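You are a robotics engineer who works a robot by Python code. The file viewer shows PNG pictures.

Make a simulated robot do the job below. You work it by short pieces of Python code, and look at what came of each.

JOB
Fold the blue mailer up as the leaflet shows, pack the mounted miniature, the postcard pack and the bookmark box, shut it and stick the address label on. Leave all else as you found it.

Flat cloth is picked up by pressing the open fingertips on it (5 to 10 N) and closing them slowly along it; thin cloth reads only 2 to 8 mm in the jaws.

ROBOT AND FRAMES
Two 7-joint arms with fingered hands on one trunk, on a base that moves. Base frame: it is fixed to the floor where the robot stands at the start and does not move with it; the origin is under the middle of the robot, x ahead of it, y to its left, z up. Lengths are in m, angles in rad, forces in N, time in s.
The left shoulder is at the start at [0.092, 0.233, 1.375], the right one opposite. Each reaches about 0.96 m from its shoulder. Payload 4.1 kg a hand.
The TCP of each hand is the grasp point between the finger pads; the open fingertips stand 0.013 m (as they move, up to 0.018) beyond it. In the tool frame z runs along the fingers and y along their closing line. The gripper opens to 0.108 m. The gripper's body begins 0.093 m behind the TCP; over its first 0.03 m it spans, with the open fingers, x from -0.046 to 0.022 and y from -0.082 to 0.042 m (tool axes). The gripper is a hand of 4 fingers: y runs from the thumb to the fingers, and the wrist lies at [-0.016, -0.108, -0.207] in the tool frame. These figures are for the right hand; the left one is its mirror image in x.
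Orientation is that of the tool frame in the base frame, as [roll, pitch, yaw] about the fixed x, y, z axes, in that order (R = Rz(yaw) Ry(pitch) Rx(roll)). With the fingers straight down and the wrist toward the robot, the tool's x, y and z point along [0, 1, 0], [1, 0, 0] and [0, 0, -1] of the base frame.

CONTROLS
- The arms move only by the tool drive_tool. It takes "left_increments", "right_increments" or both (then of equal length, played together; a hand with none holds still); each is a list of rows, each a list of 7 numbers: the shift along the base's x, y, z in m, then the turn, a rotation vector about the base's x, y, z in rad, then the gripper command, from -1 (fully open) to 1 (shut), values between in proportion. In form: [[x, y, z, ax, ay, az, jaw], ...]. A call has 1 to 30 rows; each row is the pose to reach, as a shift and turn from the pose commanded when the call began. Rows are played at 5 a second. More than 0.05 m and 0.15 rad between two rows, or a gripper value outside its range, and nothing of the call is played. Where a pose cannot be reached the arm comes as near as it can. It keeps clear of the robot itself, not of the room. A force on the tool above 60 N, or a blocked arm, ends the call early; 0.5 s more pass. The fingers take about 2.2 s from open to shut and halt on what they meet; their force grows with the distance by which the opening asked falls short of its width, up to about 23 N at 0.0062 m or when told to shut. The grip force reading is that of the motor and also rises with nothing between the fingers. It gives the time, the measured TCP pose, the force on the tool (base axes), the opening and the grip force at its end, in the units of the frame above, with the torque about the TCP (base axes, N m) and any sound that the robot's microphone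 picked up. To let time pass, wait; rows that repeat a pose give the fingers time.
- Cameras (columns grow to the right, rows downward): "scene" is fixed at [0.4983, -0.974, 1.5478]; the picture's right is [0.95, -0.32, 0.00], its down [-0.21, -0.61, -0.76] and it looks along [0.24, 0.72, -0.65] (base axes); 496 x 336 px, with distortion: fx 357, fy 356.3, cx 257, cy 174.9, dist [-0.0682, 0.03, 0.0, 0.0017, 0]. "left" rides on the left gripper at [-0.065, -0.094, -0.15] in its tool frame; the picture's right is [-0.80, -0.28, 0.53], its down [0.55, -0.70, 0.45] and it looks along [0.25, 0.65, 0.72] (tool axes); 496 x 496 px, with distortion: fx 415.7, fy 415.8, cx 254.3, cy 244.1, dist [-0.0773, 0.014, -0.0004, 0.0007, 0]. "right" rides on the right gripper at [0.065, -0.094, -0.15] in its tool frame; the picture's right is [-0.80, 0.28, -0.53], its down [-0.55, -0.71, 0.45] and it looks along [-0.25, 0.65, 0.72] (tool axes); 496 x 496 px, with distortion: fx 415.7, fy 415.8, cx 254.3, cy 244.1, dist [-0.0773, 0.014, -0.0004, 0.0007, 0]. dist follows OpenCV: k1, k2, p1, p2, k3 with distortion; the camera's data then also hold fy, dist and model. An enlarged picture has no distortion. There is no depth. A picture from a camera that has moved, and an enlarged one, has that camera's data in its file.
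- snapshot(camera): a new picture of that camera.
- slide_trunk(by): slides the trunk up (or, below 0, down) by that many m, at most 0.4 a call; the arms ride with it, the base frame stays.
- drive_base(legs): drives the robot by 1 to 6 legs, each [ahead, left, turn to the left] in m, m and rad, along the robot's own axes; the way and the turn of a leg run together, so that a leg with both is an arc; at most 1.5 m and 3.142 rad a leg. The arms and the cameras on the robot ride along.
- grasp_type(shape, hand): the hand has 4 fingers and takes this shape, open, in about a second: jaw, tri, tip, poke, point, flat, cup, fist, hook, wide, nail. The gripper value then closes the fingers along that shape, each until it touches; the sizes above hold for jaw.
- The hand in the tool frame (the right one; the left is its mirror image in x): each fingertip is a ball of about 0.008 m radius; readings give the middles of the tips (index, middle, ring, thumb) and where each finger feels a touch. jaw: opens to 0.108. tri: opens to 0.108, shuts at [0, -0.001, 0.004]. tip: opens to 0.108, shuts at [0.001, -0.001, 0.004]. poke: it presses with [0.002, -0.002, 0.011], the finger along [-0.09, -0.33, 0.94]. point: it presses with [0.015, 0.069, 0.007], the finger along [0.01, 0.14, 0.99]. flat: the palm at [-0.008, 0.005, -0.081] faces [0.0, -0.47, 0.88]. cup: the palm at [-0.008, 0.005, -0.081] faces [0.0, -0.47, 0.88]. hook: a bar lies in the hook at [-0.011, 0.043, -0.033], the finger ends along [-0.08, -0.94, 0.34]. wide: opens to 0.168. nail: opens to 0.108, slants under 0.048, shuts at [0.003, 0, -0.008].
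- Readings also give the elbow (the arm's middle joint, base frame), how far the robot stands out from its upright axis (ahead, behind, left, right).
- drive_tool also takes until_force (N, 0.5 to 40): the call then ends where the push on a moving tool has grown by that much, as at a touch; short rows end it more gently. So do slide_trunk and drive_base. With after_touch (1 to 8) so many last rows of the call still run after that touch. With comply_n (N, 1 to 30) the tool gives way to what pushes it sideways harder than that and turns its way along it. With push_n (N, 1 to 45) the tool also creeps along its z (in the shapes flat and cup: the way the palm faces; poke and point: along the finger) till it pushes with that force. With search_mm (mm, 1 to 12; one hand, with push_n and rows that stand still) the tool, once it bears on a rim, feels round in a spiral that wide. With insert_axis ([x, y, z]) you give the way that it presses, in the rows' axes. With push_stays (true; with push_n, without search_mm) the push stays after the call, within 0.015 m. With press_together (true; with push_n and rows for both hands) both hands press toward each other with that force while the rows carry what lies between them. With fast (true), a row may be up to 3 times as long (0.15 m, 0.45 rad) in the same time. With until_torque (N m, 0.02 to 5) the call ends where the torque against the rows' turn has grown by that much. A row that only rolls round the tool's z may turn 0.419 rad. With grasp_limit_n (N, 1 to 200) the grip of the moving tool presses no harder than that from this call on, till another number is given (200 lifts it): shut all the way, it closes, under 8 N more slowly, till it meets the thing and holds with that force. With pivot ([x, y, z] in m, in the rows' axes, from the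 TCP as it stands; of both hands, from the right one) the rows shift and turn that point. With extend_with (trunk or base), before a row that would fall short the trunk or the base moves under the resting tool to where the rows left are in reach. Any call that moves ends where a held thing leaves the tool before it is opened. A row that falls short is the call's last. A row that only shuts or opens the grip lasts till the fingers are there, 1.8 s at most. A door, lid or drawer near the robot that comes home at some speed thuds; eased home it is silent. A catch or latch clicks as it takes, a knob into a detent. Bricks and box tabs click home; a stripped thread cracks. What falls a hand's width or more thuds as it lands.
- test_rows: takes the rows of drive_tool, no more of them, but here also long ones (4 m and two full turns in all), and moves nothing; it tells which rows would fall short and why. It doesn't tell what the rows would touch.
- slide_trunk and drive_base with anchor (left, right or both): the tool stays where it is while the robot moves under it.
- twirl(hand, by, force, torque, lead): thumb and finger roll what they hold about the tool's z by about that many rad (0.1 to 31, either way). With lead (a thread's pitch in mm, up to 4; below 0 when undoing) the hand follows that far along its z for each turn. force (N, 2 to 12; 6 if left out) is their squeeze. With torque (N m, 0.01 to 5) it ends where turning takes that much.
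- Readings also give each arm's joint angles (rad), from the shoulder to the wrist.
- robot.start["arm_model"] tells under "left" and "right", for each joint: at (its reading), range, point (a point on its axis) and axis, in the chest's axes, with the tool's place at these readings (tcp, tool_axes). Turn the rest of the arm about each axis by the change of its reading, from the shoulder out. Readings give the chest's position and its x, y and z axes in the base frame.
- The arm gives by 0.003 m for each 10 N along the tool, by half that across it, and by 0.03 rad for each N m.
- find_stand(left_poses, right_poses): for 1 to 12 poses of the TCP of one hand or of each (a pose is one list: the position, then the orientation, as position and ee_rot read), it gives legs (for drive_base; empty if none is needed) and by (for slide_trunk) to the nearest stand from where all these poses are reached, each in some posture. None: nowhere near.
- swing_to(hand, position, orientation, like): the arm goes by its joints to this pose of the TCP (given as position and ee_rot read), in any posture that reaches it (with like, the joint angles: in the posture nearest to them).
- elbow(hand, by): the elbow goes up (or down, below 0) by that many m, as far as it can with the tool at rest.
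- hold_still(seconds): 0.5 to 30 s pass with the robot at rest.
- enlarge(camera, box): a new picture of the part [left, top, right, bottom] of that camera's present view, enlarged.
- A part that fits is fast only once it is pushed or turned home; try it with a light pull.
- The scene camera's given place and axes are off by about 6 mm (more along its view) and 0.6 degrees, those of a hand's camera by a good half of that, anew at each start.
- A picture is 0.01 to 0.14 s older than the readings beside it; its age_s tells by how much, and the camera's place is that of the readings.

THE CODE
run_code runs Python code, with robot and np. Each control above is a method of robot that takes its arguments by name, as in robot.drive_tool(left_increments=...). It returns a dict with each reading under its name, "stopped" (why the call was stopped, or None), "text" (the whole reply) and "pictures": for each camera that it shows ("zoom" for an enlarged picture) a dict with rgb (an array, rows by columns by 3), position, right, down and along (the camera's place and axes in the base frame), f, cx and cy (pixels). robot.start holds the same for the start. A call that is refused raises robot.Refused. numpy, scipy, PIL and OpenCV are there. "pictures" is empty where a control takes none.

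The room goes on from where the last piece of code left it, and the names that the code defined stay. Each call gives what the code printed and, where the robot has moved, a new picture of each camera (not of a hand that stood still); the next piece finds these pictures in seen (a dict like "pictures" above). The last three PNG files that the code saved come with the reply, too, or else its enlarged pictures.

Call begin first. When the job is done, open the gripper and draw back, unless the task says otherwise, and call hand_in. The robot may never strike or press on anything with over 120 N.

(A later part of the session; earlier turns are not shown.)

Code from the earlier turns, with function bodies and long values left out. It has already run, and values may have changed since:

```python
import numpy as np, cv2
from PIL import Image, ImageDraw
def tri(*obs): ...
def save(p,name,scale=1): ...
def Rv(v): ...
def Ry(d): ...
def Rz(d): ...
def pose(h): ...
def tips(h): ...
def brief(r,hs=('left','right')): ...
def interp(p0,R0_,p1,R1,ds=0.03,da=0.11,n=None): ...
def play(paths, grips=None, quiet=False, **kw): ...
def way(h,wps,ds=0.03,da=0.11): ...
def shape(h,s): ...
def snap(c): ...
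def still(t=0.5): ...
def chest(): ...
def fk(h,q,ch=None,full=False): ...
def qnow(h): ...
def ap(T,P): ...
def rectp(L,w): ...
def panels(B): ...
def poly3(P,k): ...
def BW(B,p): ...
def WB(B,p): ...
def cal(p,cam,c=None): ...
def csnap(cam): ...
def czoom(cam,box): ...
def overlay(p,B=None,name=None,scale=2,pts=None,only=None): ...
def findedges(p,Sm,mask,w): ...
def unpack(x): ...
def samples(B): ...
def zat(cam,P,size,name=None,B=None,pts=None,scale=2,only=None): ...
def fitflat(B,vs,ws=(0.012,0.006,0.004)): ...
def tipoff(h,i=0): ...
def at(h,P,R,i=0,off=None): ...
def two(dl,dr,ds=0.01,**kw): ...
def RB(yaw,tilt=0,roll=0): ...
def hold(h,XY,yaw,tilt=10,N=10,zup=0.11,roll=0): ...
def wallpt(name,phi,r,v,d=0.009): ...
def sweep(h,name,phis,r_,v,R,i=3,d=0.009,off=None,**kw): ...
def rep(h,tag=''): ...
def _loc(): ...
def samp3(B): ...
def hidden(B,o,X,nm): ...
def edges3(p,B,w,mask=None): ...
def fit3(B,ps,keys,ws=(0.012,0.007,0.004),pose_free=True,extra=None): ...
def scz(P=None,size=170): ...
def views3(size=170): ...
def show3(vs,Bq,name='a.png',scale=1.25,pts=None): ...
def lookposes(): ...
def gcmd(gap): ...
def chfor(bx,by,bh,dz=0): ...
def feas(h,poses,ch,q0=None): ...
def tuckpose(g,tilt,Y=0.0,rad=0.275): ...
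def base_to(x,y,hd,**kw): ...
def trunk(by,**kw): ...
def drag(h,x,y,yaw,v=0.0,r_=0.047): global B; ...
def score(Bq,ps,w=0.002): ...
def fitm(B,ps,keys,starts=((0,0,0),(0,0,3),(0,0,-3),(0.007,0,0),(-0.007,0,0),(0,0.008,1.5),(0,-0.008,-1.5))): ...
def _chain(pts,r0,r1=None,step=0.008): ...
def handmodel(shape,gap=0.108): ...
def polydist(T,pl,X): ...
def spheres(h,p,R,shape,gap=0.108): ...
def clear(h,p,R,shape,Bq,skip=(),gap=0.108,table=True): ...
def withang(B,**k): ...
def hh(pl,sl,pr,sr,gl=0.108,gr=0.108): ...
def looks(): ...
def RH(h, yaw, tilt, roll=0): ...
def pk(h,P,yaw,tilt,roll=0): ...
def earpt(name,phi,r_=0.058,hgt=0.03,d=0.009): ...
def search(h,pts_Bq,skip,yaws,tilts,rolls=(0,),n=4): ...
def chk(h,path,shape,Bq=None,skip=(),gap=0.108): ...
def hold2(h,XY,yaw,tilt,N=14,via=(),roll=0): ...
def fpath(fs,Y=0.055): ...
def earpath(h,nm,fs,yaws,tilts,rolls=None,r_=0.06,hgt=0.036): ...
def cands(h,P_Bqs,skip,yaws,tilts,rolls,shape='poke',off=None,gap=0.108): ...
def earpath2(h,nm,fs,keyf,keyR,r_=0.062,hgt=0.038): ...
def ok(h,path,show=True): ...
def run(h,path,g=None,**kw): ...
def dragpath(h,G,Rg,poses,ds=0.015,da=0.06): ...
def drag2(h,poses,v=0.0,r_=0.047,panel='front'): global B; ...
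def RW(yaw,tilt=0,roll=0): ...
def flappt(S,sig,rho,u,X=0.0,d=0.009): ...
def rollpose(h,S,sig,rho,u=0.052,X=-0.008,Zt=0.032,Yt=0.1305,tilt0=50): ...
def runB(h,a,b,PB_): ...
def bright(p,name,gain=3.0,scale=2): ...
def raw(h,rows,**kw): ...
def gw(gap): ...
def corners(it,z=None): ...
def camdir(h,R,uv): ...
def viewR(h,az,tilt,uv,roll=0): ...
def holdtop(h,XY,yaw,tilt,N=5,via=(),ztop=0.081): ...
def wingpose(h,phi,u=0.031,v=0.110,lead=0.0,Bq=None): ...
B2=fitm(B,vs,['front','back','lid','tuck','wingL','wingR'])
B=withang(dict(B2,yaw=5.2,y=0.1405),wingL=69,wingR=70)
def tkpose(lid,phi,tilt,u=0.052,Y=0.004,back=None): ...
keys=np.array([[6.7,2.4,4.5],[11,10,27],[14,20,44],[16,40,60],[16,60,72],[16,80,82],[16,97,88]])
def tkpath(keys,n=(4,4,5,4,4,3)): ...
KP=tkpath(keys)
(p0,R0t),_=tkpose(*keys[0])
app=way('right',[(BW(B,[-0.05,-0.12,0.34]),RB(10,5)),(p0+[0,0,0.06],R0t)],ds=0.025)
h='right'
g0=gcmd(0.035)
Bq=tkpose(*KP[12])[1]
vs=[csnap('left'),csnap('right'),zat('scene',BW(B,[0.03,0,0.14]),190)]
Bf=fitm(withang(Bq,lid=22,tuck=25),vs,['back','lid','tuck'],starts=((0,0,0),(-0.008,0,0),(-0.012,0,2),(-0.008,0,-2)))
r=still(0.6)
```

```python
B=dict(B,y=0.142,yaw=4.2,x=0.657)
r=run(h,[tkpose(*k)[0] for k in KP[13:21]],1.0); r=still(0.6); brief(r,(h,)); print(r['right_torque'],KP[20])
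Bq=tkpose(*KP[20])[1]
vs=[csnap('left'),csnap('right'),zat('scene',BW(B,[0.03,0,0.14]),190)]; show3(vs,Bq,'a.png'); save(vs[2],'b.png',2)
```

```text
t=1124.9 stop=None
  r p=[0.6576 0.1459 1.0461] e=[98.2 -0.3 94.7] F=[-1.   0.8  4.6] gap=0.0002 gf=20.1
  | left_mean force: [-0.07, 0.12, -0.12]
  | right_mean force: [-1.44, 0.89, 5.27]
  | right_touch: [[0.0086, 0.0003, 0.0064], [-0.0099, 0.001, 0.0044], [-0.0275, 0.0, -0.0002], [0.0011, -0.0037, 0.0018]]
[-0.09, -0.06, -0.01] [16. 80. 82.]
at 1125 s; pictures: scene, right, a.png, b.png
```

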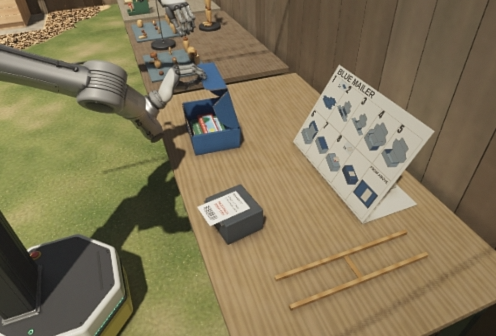

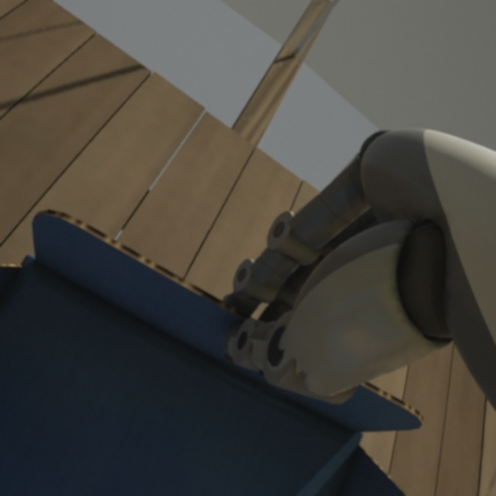

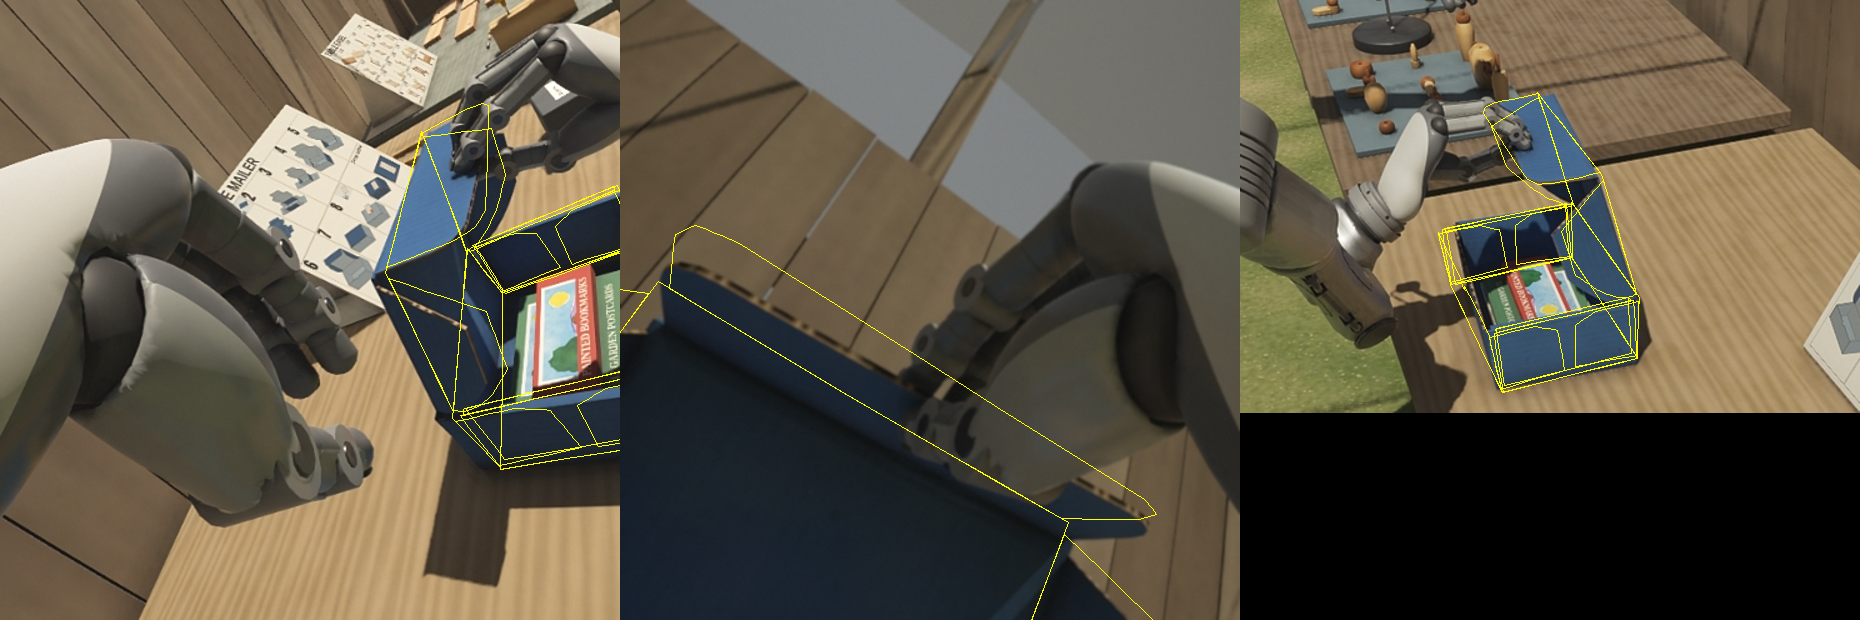

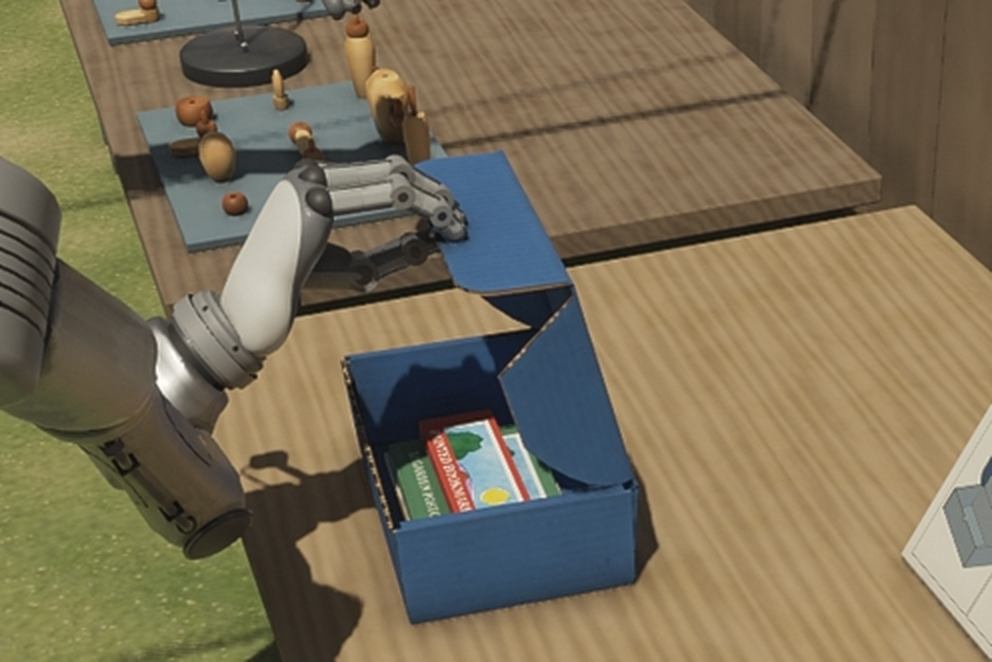

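```python
Bf=fitm(withang(dict(Bq,x=0.668,y=0.143,yaw=0),lid=15,tuck=86,back=88),vs,['back','lid','tuck'],starts=((0,0,0),(-0.005,0,0),(0.005,0,-2),(0,0,-2),(0,0.005,0),(0,0,2)))
show3(vs,Bf,'a.png'); print(fk(h,qnow(h),None,True)[2])
```

```text
fit x=0.6645(0.0004) y=0.1422(0.0004) yaw=-0.9(0.2) back=86.3(0.5) lid=15.7(0.7) tuck=87.3(0.4) n [21, 23, 78] med 0.4mm
score 24 38 pose 0.6645 0.1422 -0.9
[[ 0.0014 -0.0612  1.3357]
 [ 0.0273 -0.1288  1.3486]
 [ 0.1339 -0.1373  1.3066]
 [ 0.3762 -0.1344  1.1877]
 [ 0.4228 -0.0781  1.1052]
 [ 0.4354  0.1134  0.9718]
 [ 0.4834  0.1171  0.9984]]
at 1125 s; pictures: a.png
```

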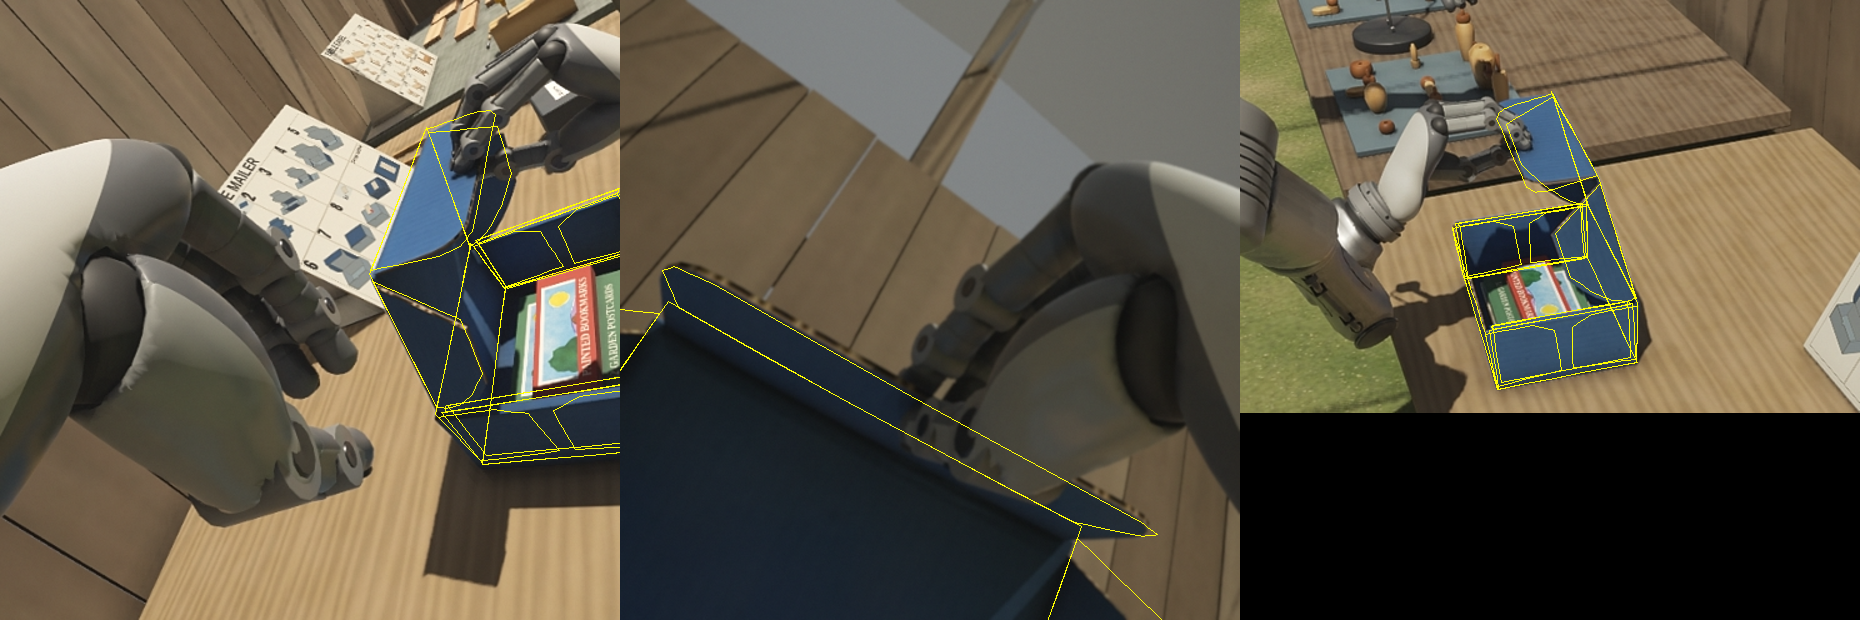

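```python
B=withang(Bf,wingL=69,wingR=70)
pc,Rc_=pose(h); pa=tkpose(15.7,87.3,82)[0][0]
def off(lid,phi,dt): return (pc+tkpose(lid,phi,82)[0][0]-pa, Rv(Rz(B['yaw'])@np.array([0,-np.radians(dt),0]))@Rc_)
r=run(h,[off(16,91,1),off(16.5,95,2),off(17,99,3)],1.0); r=still(2.0); brief(r,(h,))
vs=[csnap('left'),csnap('right'),zat('scene',BW(B,[0.03,0,0.14]),190)]; Bh=fit3(withang(B,lid=17,tuck=99),vs,['back','lid','tuck'],ws=(0.007,0.004)); show3(vs,Bh,'a.png')
r=run(h,[off(15,93,0),off(13,87,-5),off(11,80,-10),off(10,74,-14),off(9,69,-17)],1.0); r=still(0.5); brief(r,(h,))
r=raw(h,[[0,0,0,0,0,0,gcmd(0.03)]]*2)
p1,R1=pose(h)
run(h,way(h,[(p1-R1[:,2]*0.06,R1),(BW(B,[-0.13,-0.12,0.27]),RB(15,35)),(BW(B,[-0.10,-0.24,0.24]),RB(30,5))],ds=0.025),gcmd(0.03))
still(0.8)
vs=[csnap('left'),csnap('right'),zat('scene',BW(B,[0.03,0,0.14]),190)]; B2=fitm(withang(Bh,lid=8,tuck=68),vs,['front','back','lid','tuck','wingL','wingR']); show3(vs,B2,'b.png')
```

```text
t=1128.0 stop=None
  r p=[0.6576 0.1458 1.035 ] e=[95.  -0.1 94.3] F=[-1.1  1.   4.9] gap=0.0002 gf=20.5
  | left_mean force: [0.14, -0.07, 0.12]
  | right_mean force: [-0.9, 1.54, 5.33]
  | right_touch: [[0.0094, 0.0007, 0.0059], [-0.0094, 0.0015, 0.0066], [-0.0277, -0.0001, 0.0012], [0.0013, -0.0044, 0.0001]]
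fit x=0.6651(0.0004) y=0.1424(0.0004) yaw=-1.4(0.2) back=87.6(0.6) lid=14.4(0.8) tuck=102.5(2.1) n [26, 1, 72] med 0.3mm
t=1130.0 stop=None
  r p=[0.6764 0.1433 1.0689] e=[115.3  -1.7  94.4] F=[0.4 2.1 1. ] gap=0.0002 gf=20.3
  | left_mean force: [-0.08, 0.11, 0.24]
  | right_mean force: [0.02, 1.73, 1.54]
  | right_touch: [[0.0089, 0.0004, 0.0054], [-0.0102, -0.0001, 0.0034], [-0.027, 0.0001, 0.0002], [0.0009, -0.0031, 0.0017]]
right stop  [0.6766 0.1423 1.0683] gap 0.0297 gf 0.0 F [-0.17, 0.42, 0.45] []
fit x=0.6668(0.0004) y=0.1412(0.0003) yaw=-1.0(0.1) front=85.8(0.5) back=87.9(0.5) lid=5.8(0.7) tuck=60.2(0.6) wingL=63.9(1.2) wingR=71.2(0.8) n [22, 57, 70] med 0.4mm
score 33 46 pose 0.6668 0.1412 -1.0
at 1137 s; pictures: scene, right, a.png, b.png
```

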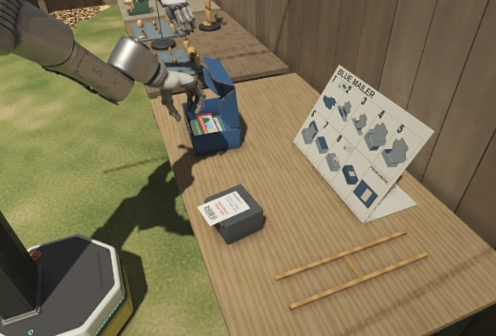

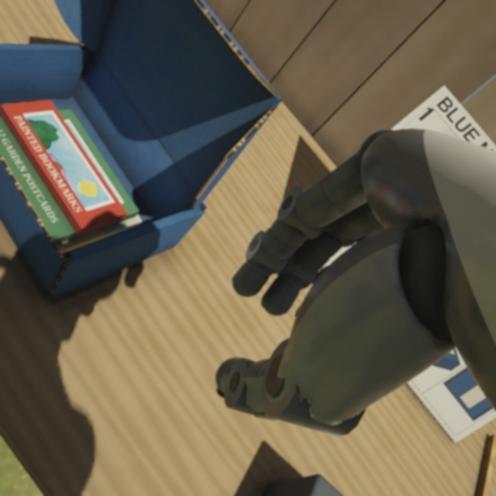

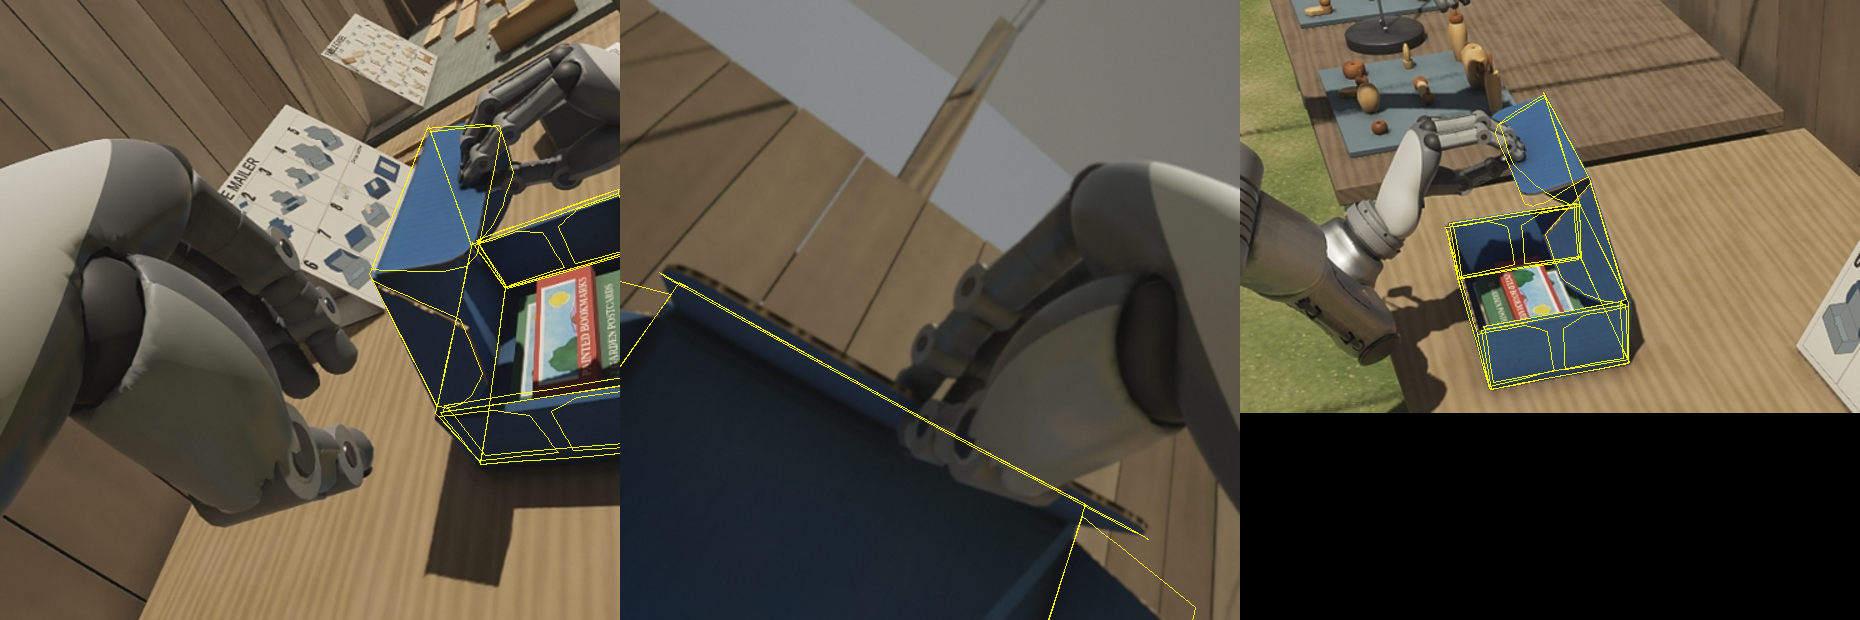

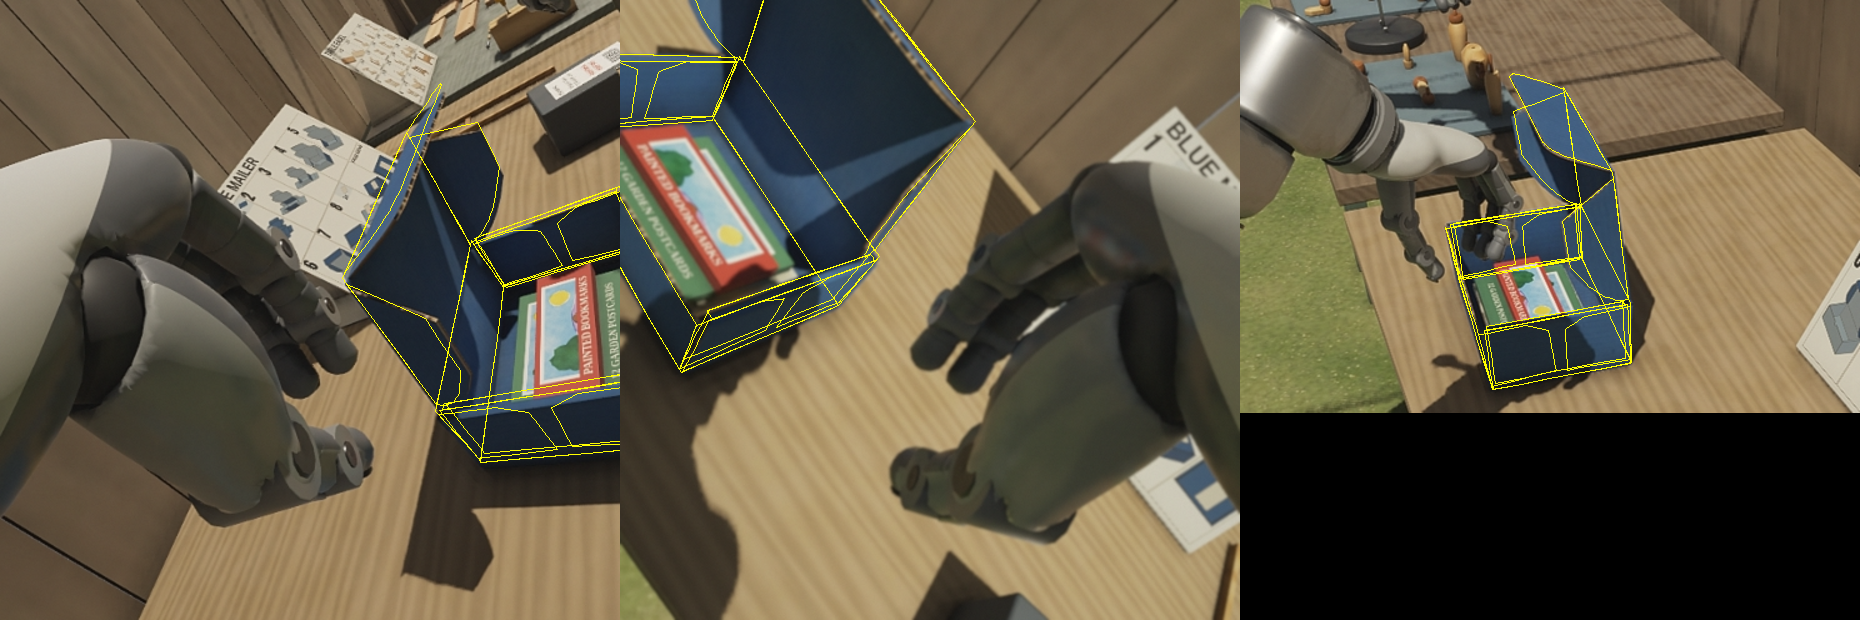

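```python
B=withang(B2,wingL=67,wingR=70)
def wpt(h,lid,phi,u=0.021,v=0.115,d=0.009,back=None):
    n='L' if h=='left' else 'R'; s=1 if h=='left' else -1
    Bq=withang(B,lid=lid,back=B['ang']['back'] if back is None else back,**{'wing'+n:phi}); T=panels(Bq)['wing'+n][0]
    return ap(T,[u,-s*v,-d]),Bq
ch=chfor(-0.06,0.14,-1)
for yw in (35,50,65):
    for tl in (20,30,40):
        o=[]
        for h in ('left','right'):
            ps=[];cs=[]
            for lid,phi in ((5.8,70),(5.8,95),(30,95),(62,95)):
                P,Bq=wpt(h,lid,phi); pp=pk(h,P,yw,tl); ps.append(pp); cs.append(clear(h,*pp,'poke',Bq,skip=[('itip','*')]))
            o.append((min(cs),feas(h,ps,ch,qnow(h))[1::2]))
        print(yw,tl,o,hh(pk('left',wpt('left',30,95)[0],yw,tl),'poke',pk('right',wpt('right',30,95)[0],yw,tl),'poke'))
```

```text
35 20 [((-0.0076, 'idx', 'lid'), ['0.23/j5', '0.11/j5']), ((-0.0076, 'idx', 'lid'), ['0.98/j4', '0.82/j4'])] 0.2045
35 30 [((-0.0013, 'idx', 'lid'), ['0.28/j5', '0.25/j5']), ((-0.0013, 'idx', 'lid'), ['1.04/j4', '0.90/j4'])] 0.2147
35 40 [((0.0011, 'idx', 'wingL'), ['0.45/j5', '0.49/j5']), ((0.0011, 'idx', 'wingR'), ['1.10/j2', '1.00/j4'])] 0.222
50 20 [((-0.0079, 'idx', 'lid'), ['1.03/j4', '0.84/j4']), ((-0.0079, 'idx', 'lid'), ['0.85/j3', '1.00/j4'])] 0.2028
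50 30 [((-0.0004, 'idx', 'lid'), ['1.02/j4', '0.84/j4']), ((-0.0004, 'idx', 'lid'), ['1.20/j3', '1.05/j4'])] 0.2165
50 40 [((0.0033, 'idx', 'wingL'), ['1.03/j2', '0.87/j4']), ((0.0033, 'idx', 'wingR'), ['1.11/j2', '1.10/j2'])] 0.2221
65 20 [((-0.0069, 'idx', 'lid'), ['1.02/j2', '0.99/j4']), ((-0.0069, 'idx', 'lid'), ['0.89/j4', '1.17/j4'])] 0.2003
65 30 [((0.0003, 'idx', 'lid'), ['0.94/j2', '0.95/j2']), ((0.0003, 'idx', 'lid'), ['0.92/j4', '1.17/j4'])] 0.2168
65 40 [((0.0054, 'idx', 'wingL'), ['0.84/j2', '0.84/j2']), ((0.0054, 'idx', 'wingR'), ['0.88/j4', '1.11/j2'])] 0.2221
at 1137 s; pictures: none, as the robot has not moved
```

```python
shape('right','poke'); shape('left','poke'); still(0.5)
run('left',way('left',[(BW(B,[-0.03,0.25,0.26]),RH('left',60,30))]))
r=base_to(-0.06,0.14,-1); still(0.5)
YW,TL=60,42
for h,s in (('left',1),('right',-1)):
    P,_=wpt(h,5.8,68); tgt=pk(h,P+Rz(B['yaw'])@np.array([0,s*0.02,0]),YW,TL)
    path=way(h,[(tgt[0]+Rz(B['yaw'])@np.array([-0.02,s*0.05,0.01]),tgt[1]),tgt],ds=0.025); print(h,chk(h,path,'poke')); run(h,path)
r=still(0.8); brief(r); print(qnow('left'),qnow('right'),WB(B,tips('left')[0]),WB(B,tips('right')[0]))
vs=[csnap('left'),csnap('right'),zat('scene',BW(B,[0.03,0,0.14]),190)]; show3(vs,B,'a.png')
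```

```text
right poke [[0.0022, 0.0048, 0.0058], [-0.0098, -0.0036, -0.0445], [-0.0274, -0.0076, -0.0529], [0.0056, -0.0018, -0.0397]] None
left poke [[-0.0031, 0.0025, 0.0049], [0.0101, -0.0032, -0.0481], [0.0276, -0.0079, -0.0526], [-0.007, -0.0009, -0.043]] None
base [-0.0616, 0.1366, -0.021] None
left (0.0189, 'itip', 'wingL')
right (0.0204, 'itip', 'wingR')
t=1150.1 stop=None
  l p=[0.7295 0.2936 1.0166] e=[138.   -0.1  28.9] F=[ 0.9 -0.5 -0.1] gap=0.0000 gf=0.0
  r p=[ 0.7232 -0.0106  1.0173] e=[137.9  -0.2 148.9] F=[-0.2  0.3  0.3] gap=0.0000 gf=0.0
  | left_mean force: [-0.24, -0.07, 0.03]
  | right_mean force: [-0.1, 0.02, 0.27]
[ 0.846  0.77  -0.728  1.166  2.374 -0.675 -1.361] [ 0.895  0.749 -1.197  1.042  0.     0.597  1.124] [0.058  0.1507 0.1925] [ 0.0587 -0.1471  0.194 ]
at 1150 s; pictures: scene, right, left, a.png
```

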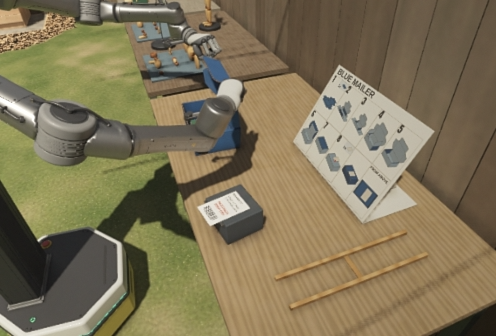

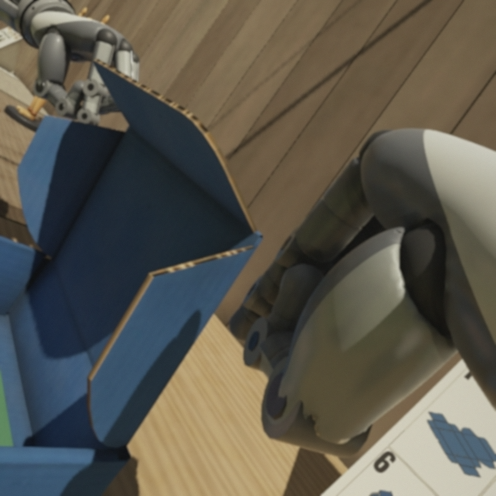

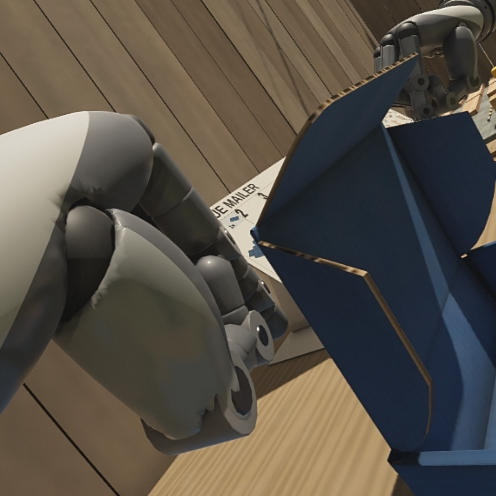

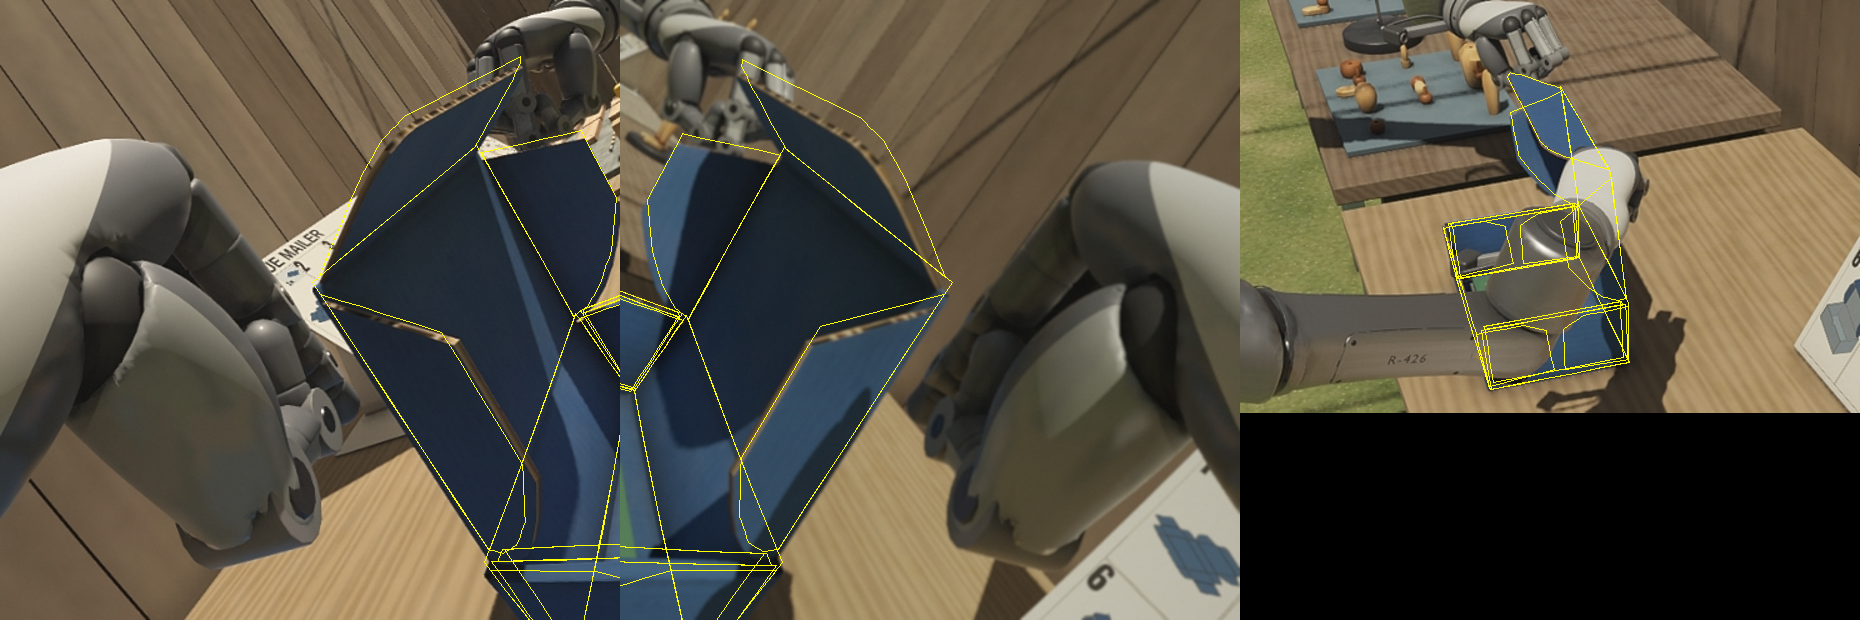

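```python
OFS={'left':np.zeros(3),'right':np.zeros(3)}
def both(seq,**kw):
    paths={}
    for h in ('left','right'):
        paths[h]=[pk(h,wpt(h,l,ph,back=bk)[0]+OFS[h],YW,TL) for l,ph,bk in seq]
    for h in paths:
        if not ok(h,paths[h]): raise RuntimeError('reach')
    return play(paths,quiet=True,**kw)
def st2():
    r=still(0.7)
    for h in ('left','right'): print(h,'tip',WB(B,tips(h)[0]),'F',np.array(r[h+'_mean force'])@Rz(B['yaw']),r.get(h+'_touch'))
    return r
play({h:interp(*pose(h),*pk(h,wpt(h,5.8,66)[0],YW,TL),n=4) for h in ('left','right')},quiet=True); st2()
both([(5.8,a,None) for a in (72,78,84,90)]); st2()
vs=[csnap('left'),csnap('right'),zat('scene',BW(B,[0.03,0,0.14]),190)]; show3(vs,withang(B,wingL=90,wingR=90),'a.png')
```

```text
left tip [0.0581 0.1291 0.1928] F [ 0.0167  0.1803 -0.07  ] [[-0.0051, 0.0024, 0.0118], None, None, None]
right tip [ 0.0599 -0.1278  0.1917] F [ 0.0527 -0.1491 -0.1   ] None
left tip [0.0536 0.1201 0.1916] F [0.4308 2.7083 0.37  ] [[-0.0056, 0.0033, 0.0118], None, None, None]
right tip [ 0.0529 -0.1213  0.1933] F [ 0.1149 -1.9182 -0.41  ] [[0.0048, 0.0022, 0.0126], None, None, None]
at 1154 s; pictures: scene, right, left, a.png
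```

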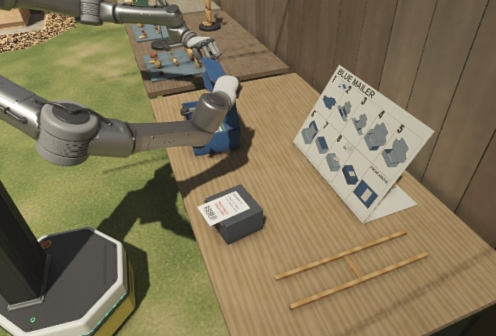

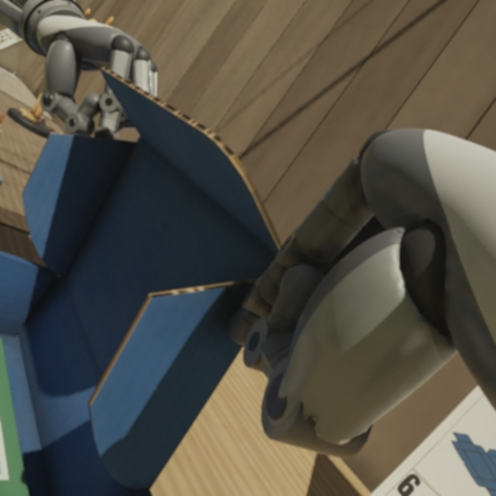

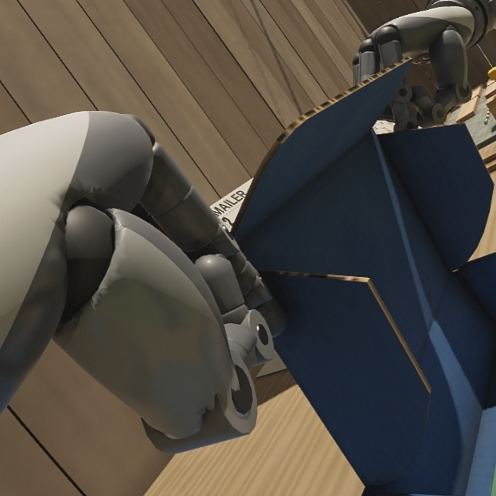

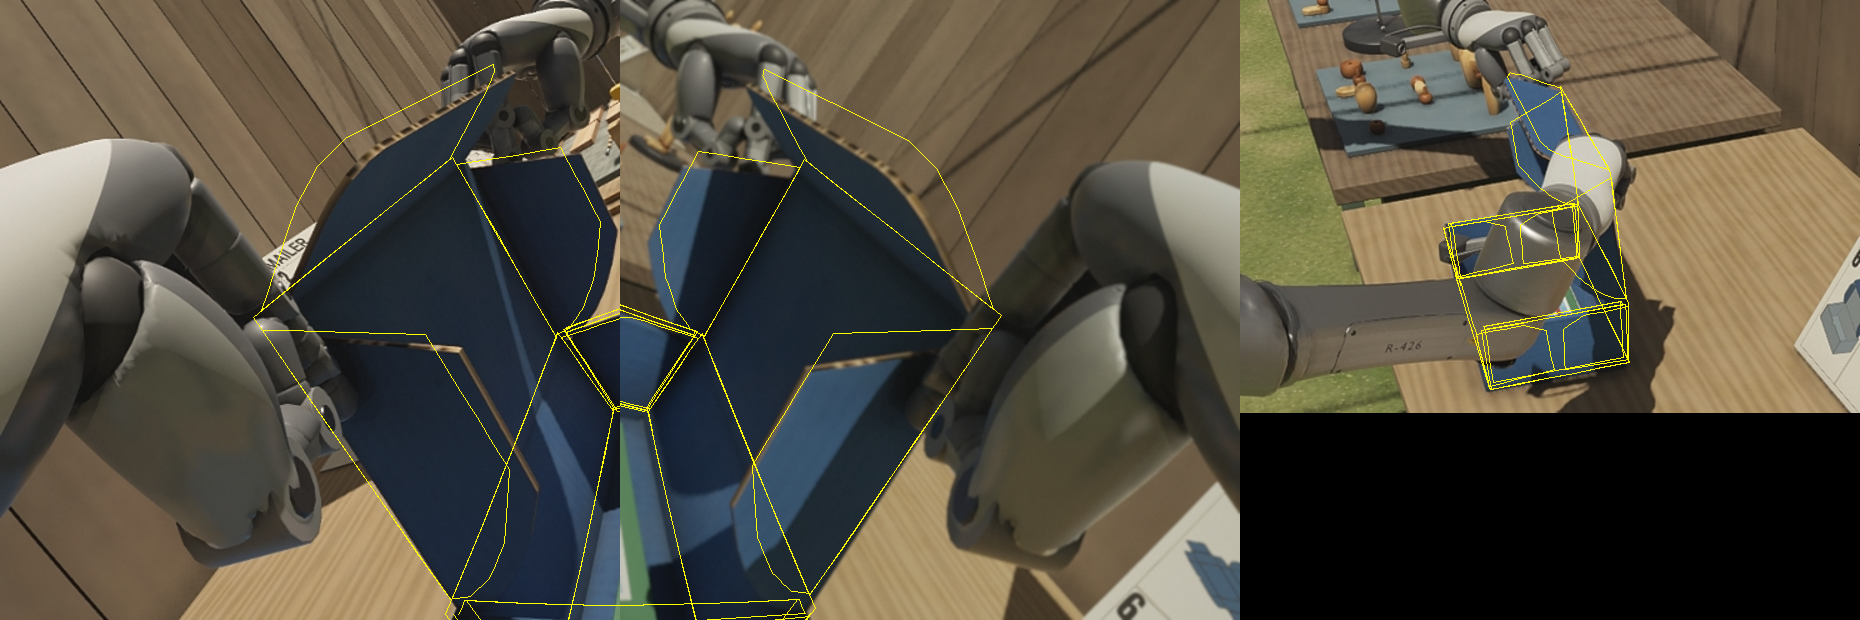

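```python
pl,pr=vs[0],vs[1]
for n,a,b in (('L top',(370,279),(49,136)),('L low',(430,392),(22,195)),('R top',(463,125),(149,294)),('R low',(492,182),(90,404))):
    X,e=tri((pl,*a),(pr,*b)); print(n,WB(B,X),e)
print(WB(B,poly3(panels(withang(B,wingL=90,wingR=90)),'wingL')[4:6]))
```

```text
L top [0.0061 0.1036 0.1856] [0.0016, 0.0016]
L low [0.0121 0.1067 0.1311] [0.0001, 0.0001]
R top [ 0.0051 -0.1162  0.1872] [0.0002, 0.0002]
R low [ 0.0099 -0.1191  0.1346] [0.0004, 0.0004]
[[0.0135 0.111  0.1447]
 [0.01   0.111  0.1986]]
at 1154 s; pictures: none, as the robot has not moved
```

```python
HG=np.array([0.081,0,0.078])
PT={h:WB(B,wpt(h,5.8,90)[0]) for h in ('left','right')}
PT['left'][1]-=0.0008; PT['right'][1]+=0.003
def arcp(h,d): return BW(B,HG+Ry(-d)@(PT[h]-HG))
def arc2(ds_,**kw):
    paths={h:[pk(h,arcp(h,d),YW,TL) for d in ds_] for h in ('left','right')}
    for h in paths:
        if not ok(h,paths[h]): raise RuntimeError('reach')
    return play(paths,quiet=True,**kw)
print(WB(B,arcp('left',0)),WB(B,arcp('left',20)))
arc2([0,0]); st2()
r=arc2(np.arange(2,21,2.0)); st2()
vs=[csnap('left'),csnap('right'),zat('scene',BW(B,[0.03,0,0.14]),190)]; show3(vs,withang(B,wingL=93,wingR=93,lid=30),'a.png')
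```

```text
[0.0535 0.1192 0.1934] [0.0157 0.1192 0.177 ]
left tip [0.0516 0.1196 0.1912] F [-0.0716  3.3893 -0.63  ] [[-0.0048, 0.003, 0.0115], None, None, None]
right tip [ 0.0536 -0.1188  0.193 ] F [ 0.4296 -3.8228  0.15  ] [[0.0048, 0.0045, 0.0117], None, None, None]
left tip [0.0165 0.1187 0.1766] F [0.4817 1.559  0.54  ] [[-0.005, 0.0064, 0.0119], None, None, None]
right tip [ 0.0153 -0.1156  0.1762] F [ 0.2351 -0.8259  0.19  ] [[0.0057, 0.0038, 0.012], None, None, None]
at 1159 s; pictures: scene, right, left, a.png
```

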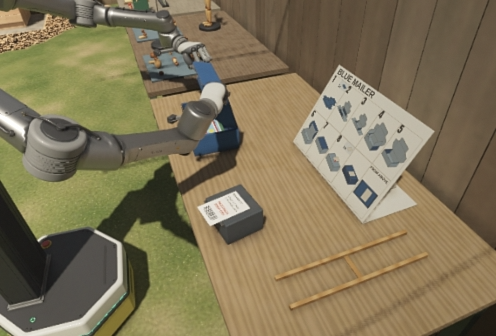

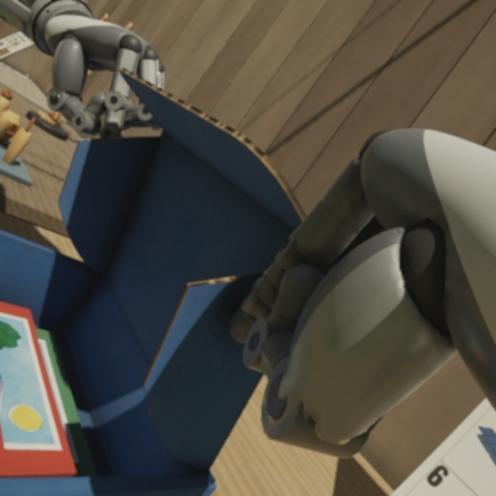

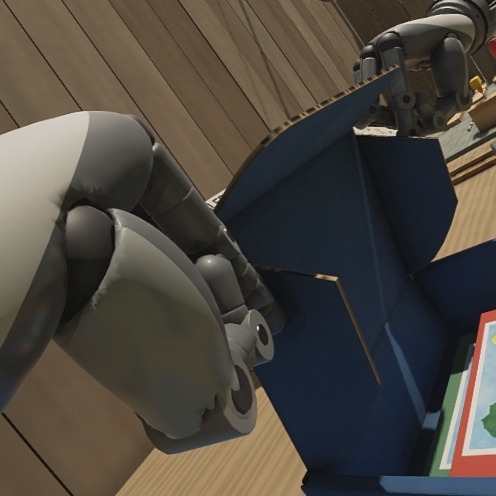

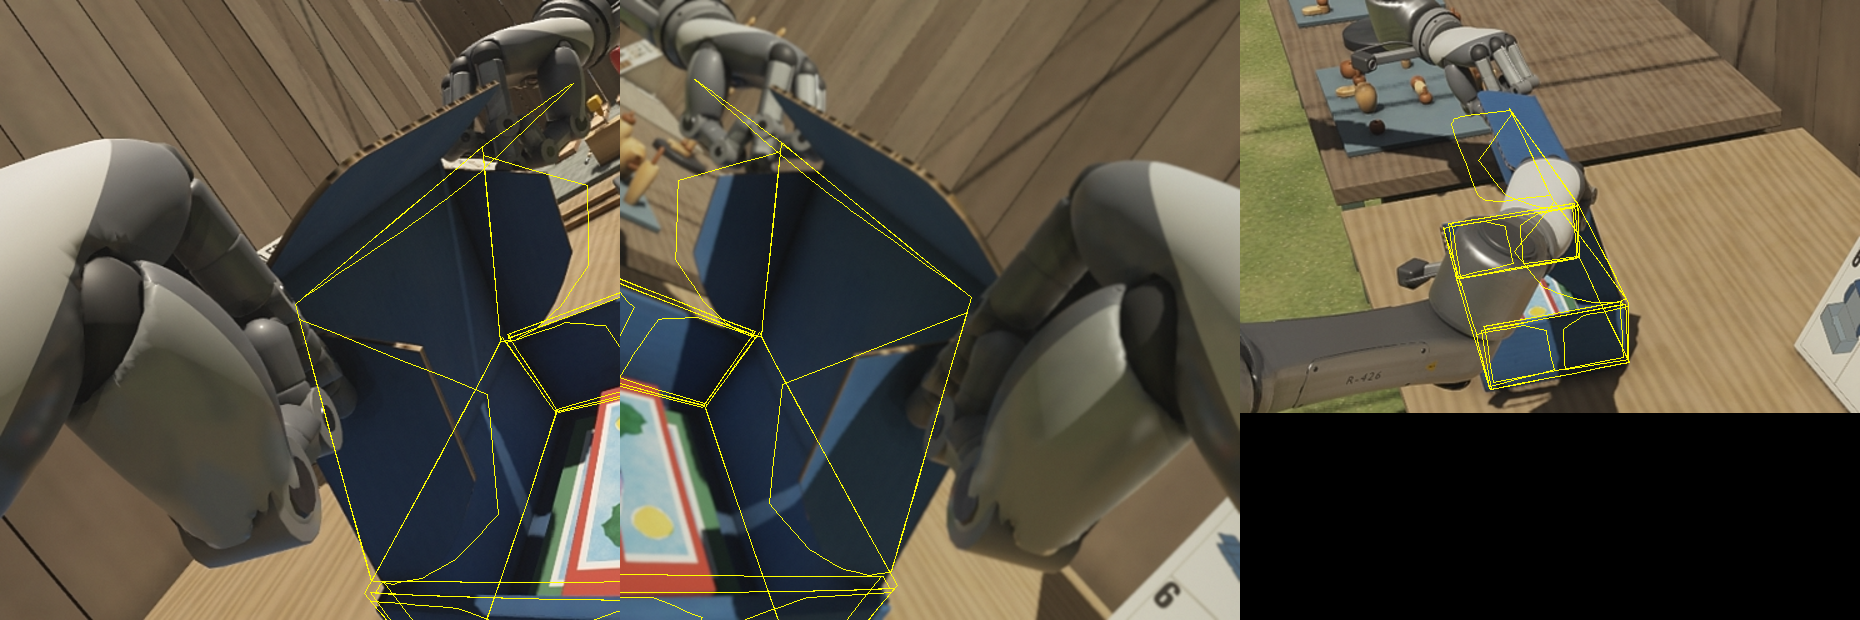

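```python
z1=zat('left',BW(B,[0.06,0.112,0.08]),130); z2=zat('left',BW(B,[0.06,-0.112,0.08]),90); z3=zat('right',BW(B,[0.06,-0.112,0.08]),130); z4=zat('right',BW(B,[0.06,0.112,0.08]),90)
def grid(ps,name,gain=2.2,cols=2):
    ims=[]
    for p in ps:
        a=p['rgb'].astype(np.float32)/255; a=np.clip(cv2.GaussianBlur(a,(0,0),0.6)*gain,0,1)**0.85; ims.append(Image.fromarray((a*255).astype(np.uint8)))
    W=max(i.width for i in ims);H=max(i.height for i in ims); I=Image.new('RGB',(W*cols,H*((len(ims)+cols-1)//cols)))
    for k,i in enumerate(ims): I.paste(i,(W*(k%cols),H*(k//cols)))
    I.save(name)
grid([z1,z2,z3,z4],'a.png')
```

```text
at 1159 s; pictures: a.png
```

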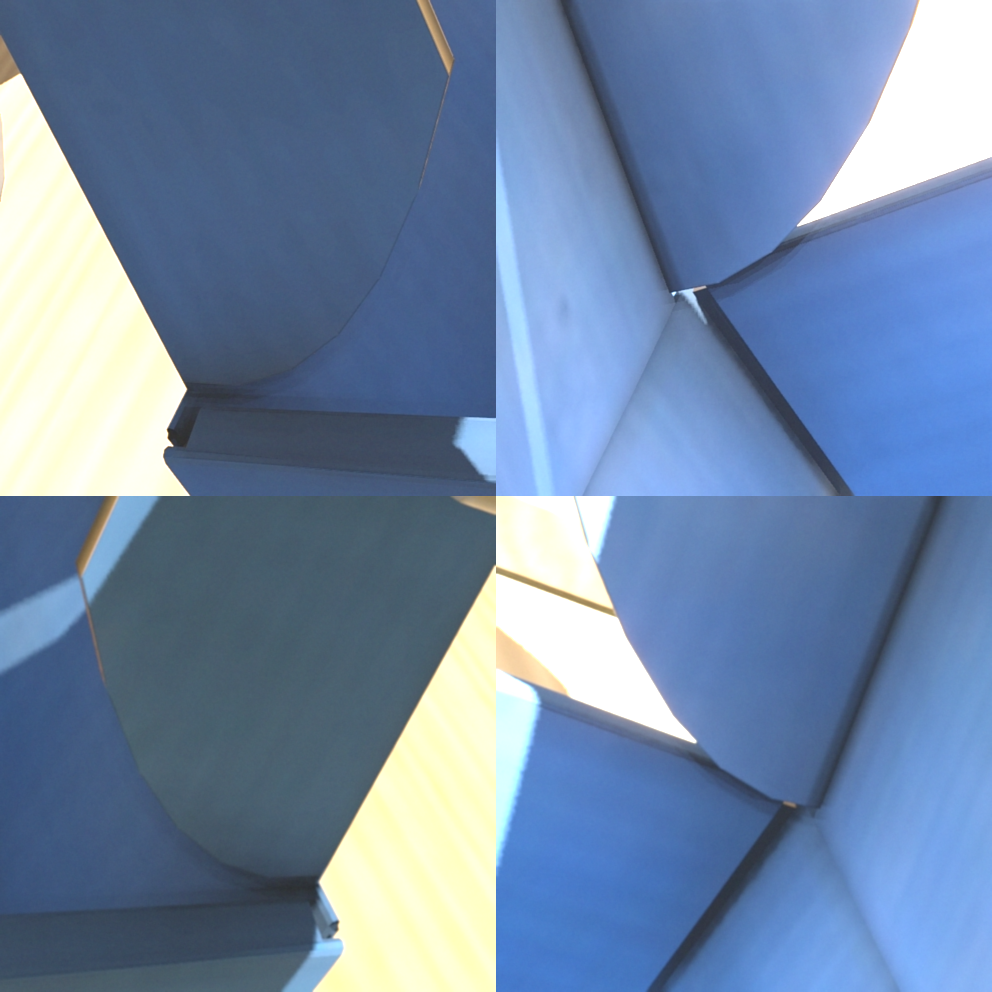

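```python
Zb=Rz(B['yaw'])
two(Zb@[0,0.012,0],Zb@[0,-0.012,0],ds=0.003,quiet=True); two(Zb@[0,0.07,0.02],Zb@[0,-0.07,0.02],ds=0.02,quiet=True)
def lookboth():
    for h,s in (('left',1),('right',-1)):
        run(h,way(h,[(BW(B,[-0.05,s*0.25,0.27]),RH(h,45,10))],ds=0.03))
lookboth()
shape('right','jaw'); shape('left','jaw'); GJ=gcmd(0.047)
play({h:[pose(h)]*3 for h in ('left','right')},{h:GJ for h in ('left','right')},quiet=True); r=still(1.0)
TO={h:np.array(r[h+'_fingertips']) for h in ('left','right')}; print(TO)
vs=[csnap('left'),csnap('right'),zat('scene',BW(B,[0.03,0,0.14]),190)]; B2=fitm(withang(B,lid=8,wingL=72,wingR=72),vs,['back','lid','tuck','wingL','wingR']); show3(vs,B2,'a.png')
```

```text
right jaw [[0.007, 0.0543, 0.0057], [-0.0104, 0.0577, 0.0027], [-0.0283, 0.056, 0.0008], [-0.0065, -0.0576, 0.0034]] None
left jaw [[-0.0072, 0.0584, 0.0054], [0.01, 0.0579, 0.0051], [0.0275, 0.0559, 0.0014], [0.0075, -0.0576, 0.0032]] None
{'left': array([[-0.0071,  0.0312,  0.0055],
       [ 0.0097,  0.031 ,  0.0042],
       [ 0.0273,  0.0321, -0.0003],
       [ 0.0033, -0.0329,  0.0037]]), 'right': array([[ 0.0095,  0.031 ,  0.0047],
       [-0.01  ,  0.0312,  0.0043],
       [-0.0268,  0.0324,  0.    ],
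       [-0.0028, -0.0313,  0.0028]])}
fit x=0.6624(0.0006) y=0.1397(0.0002) yaw=-1.0(0.2) back=89.9(0.6) lid=6.8(0.7) tuck=62.9(0.4) wingL=71.7(0.6) wingR=73.1(0.7) n [53, 78, 65] med 0.6mm
score 45 74 pose 0.6624 0.1397 -1.0
at 1171 s; pictures: scene, right, left, a.png
```

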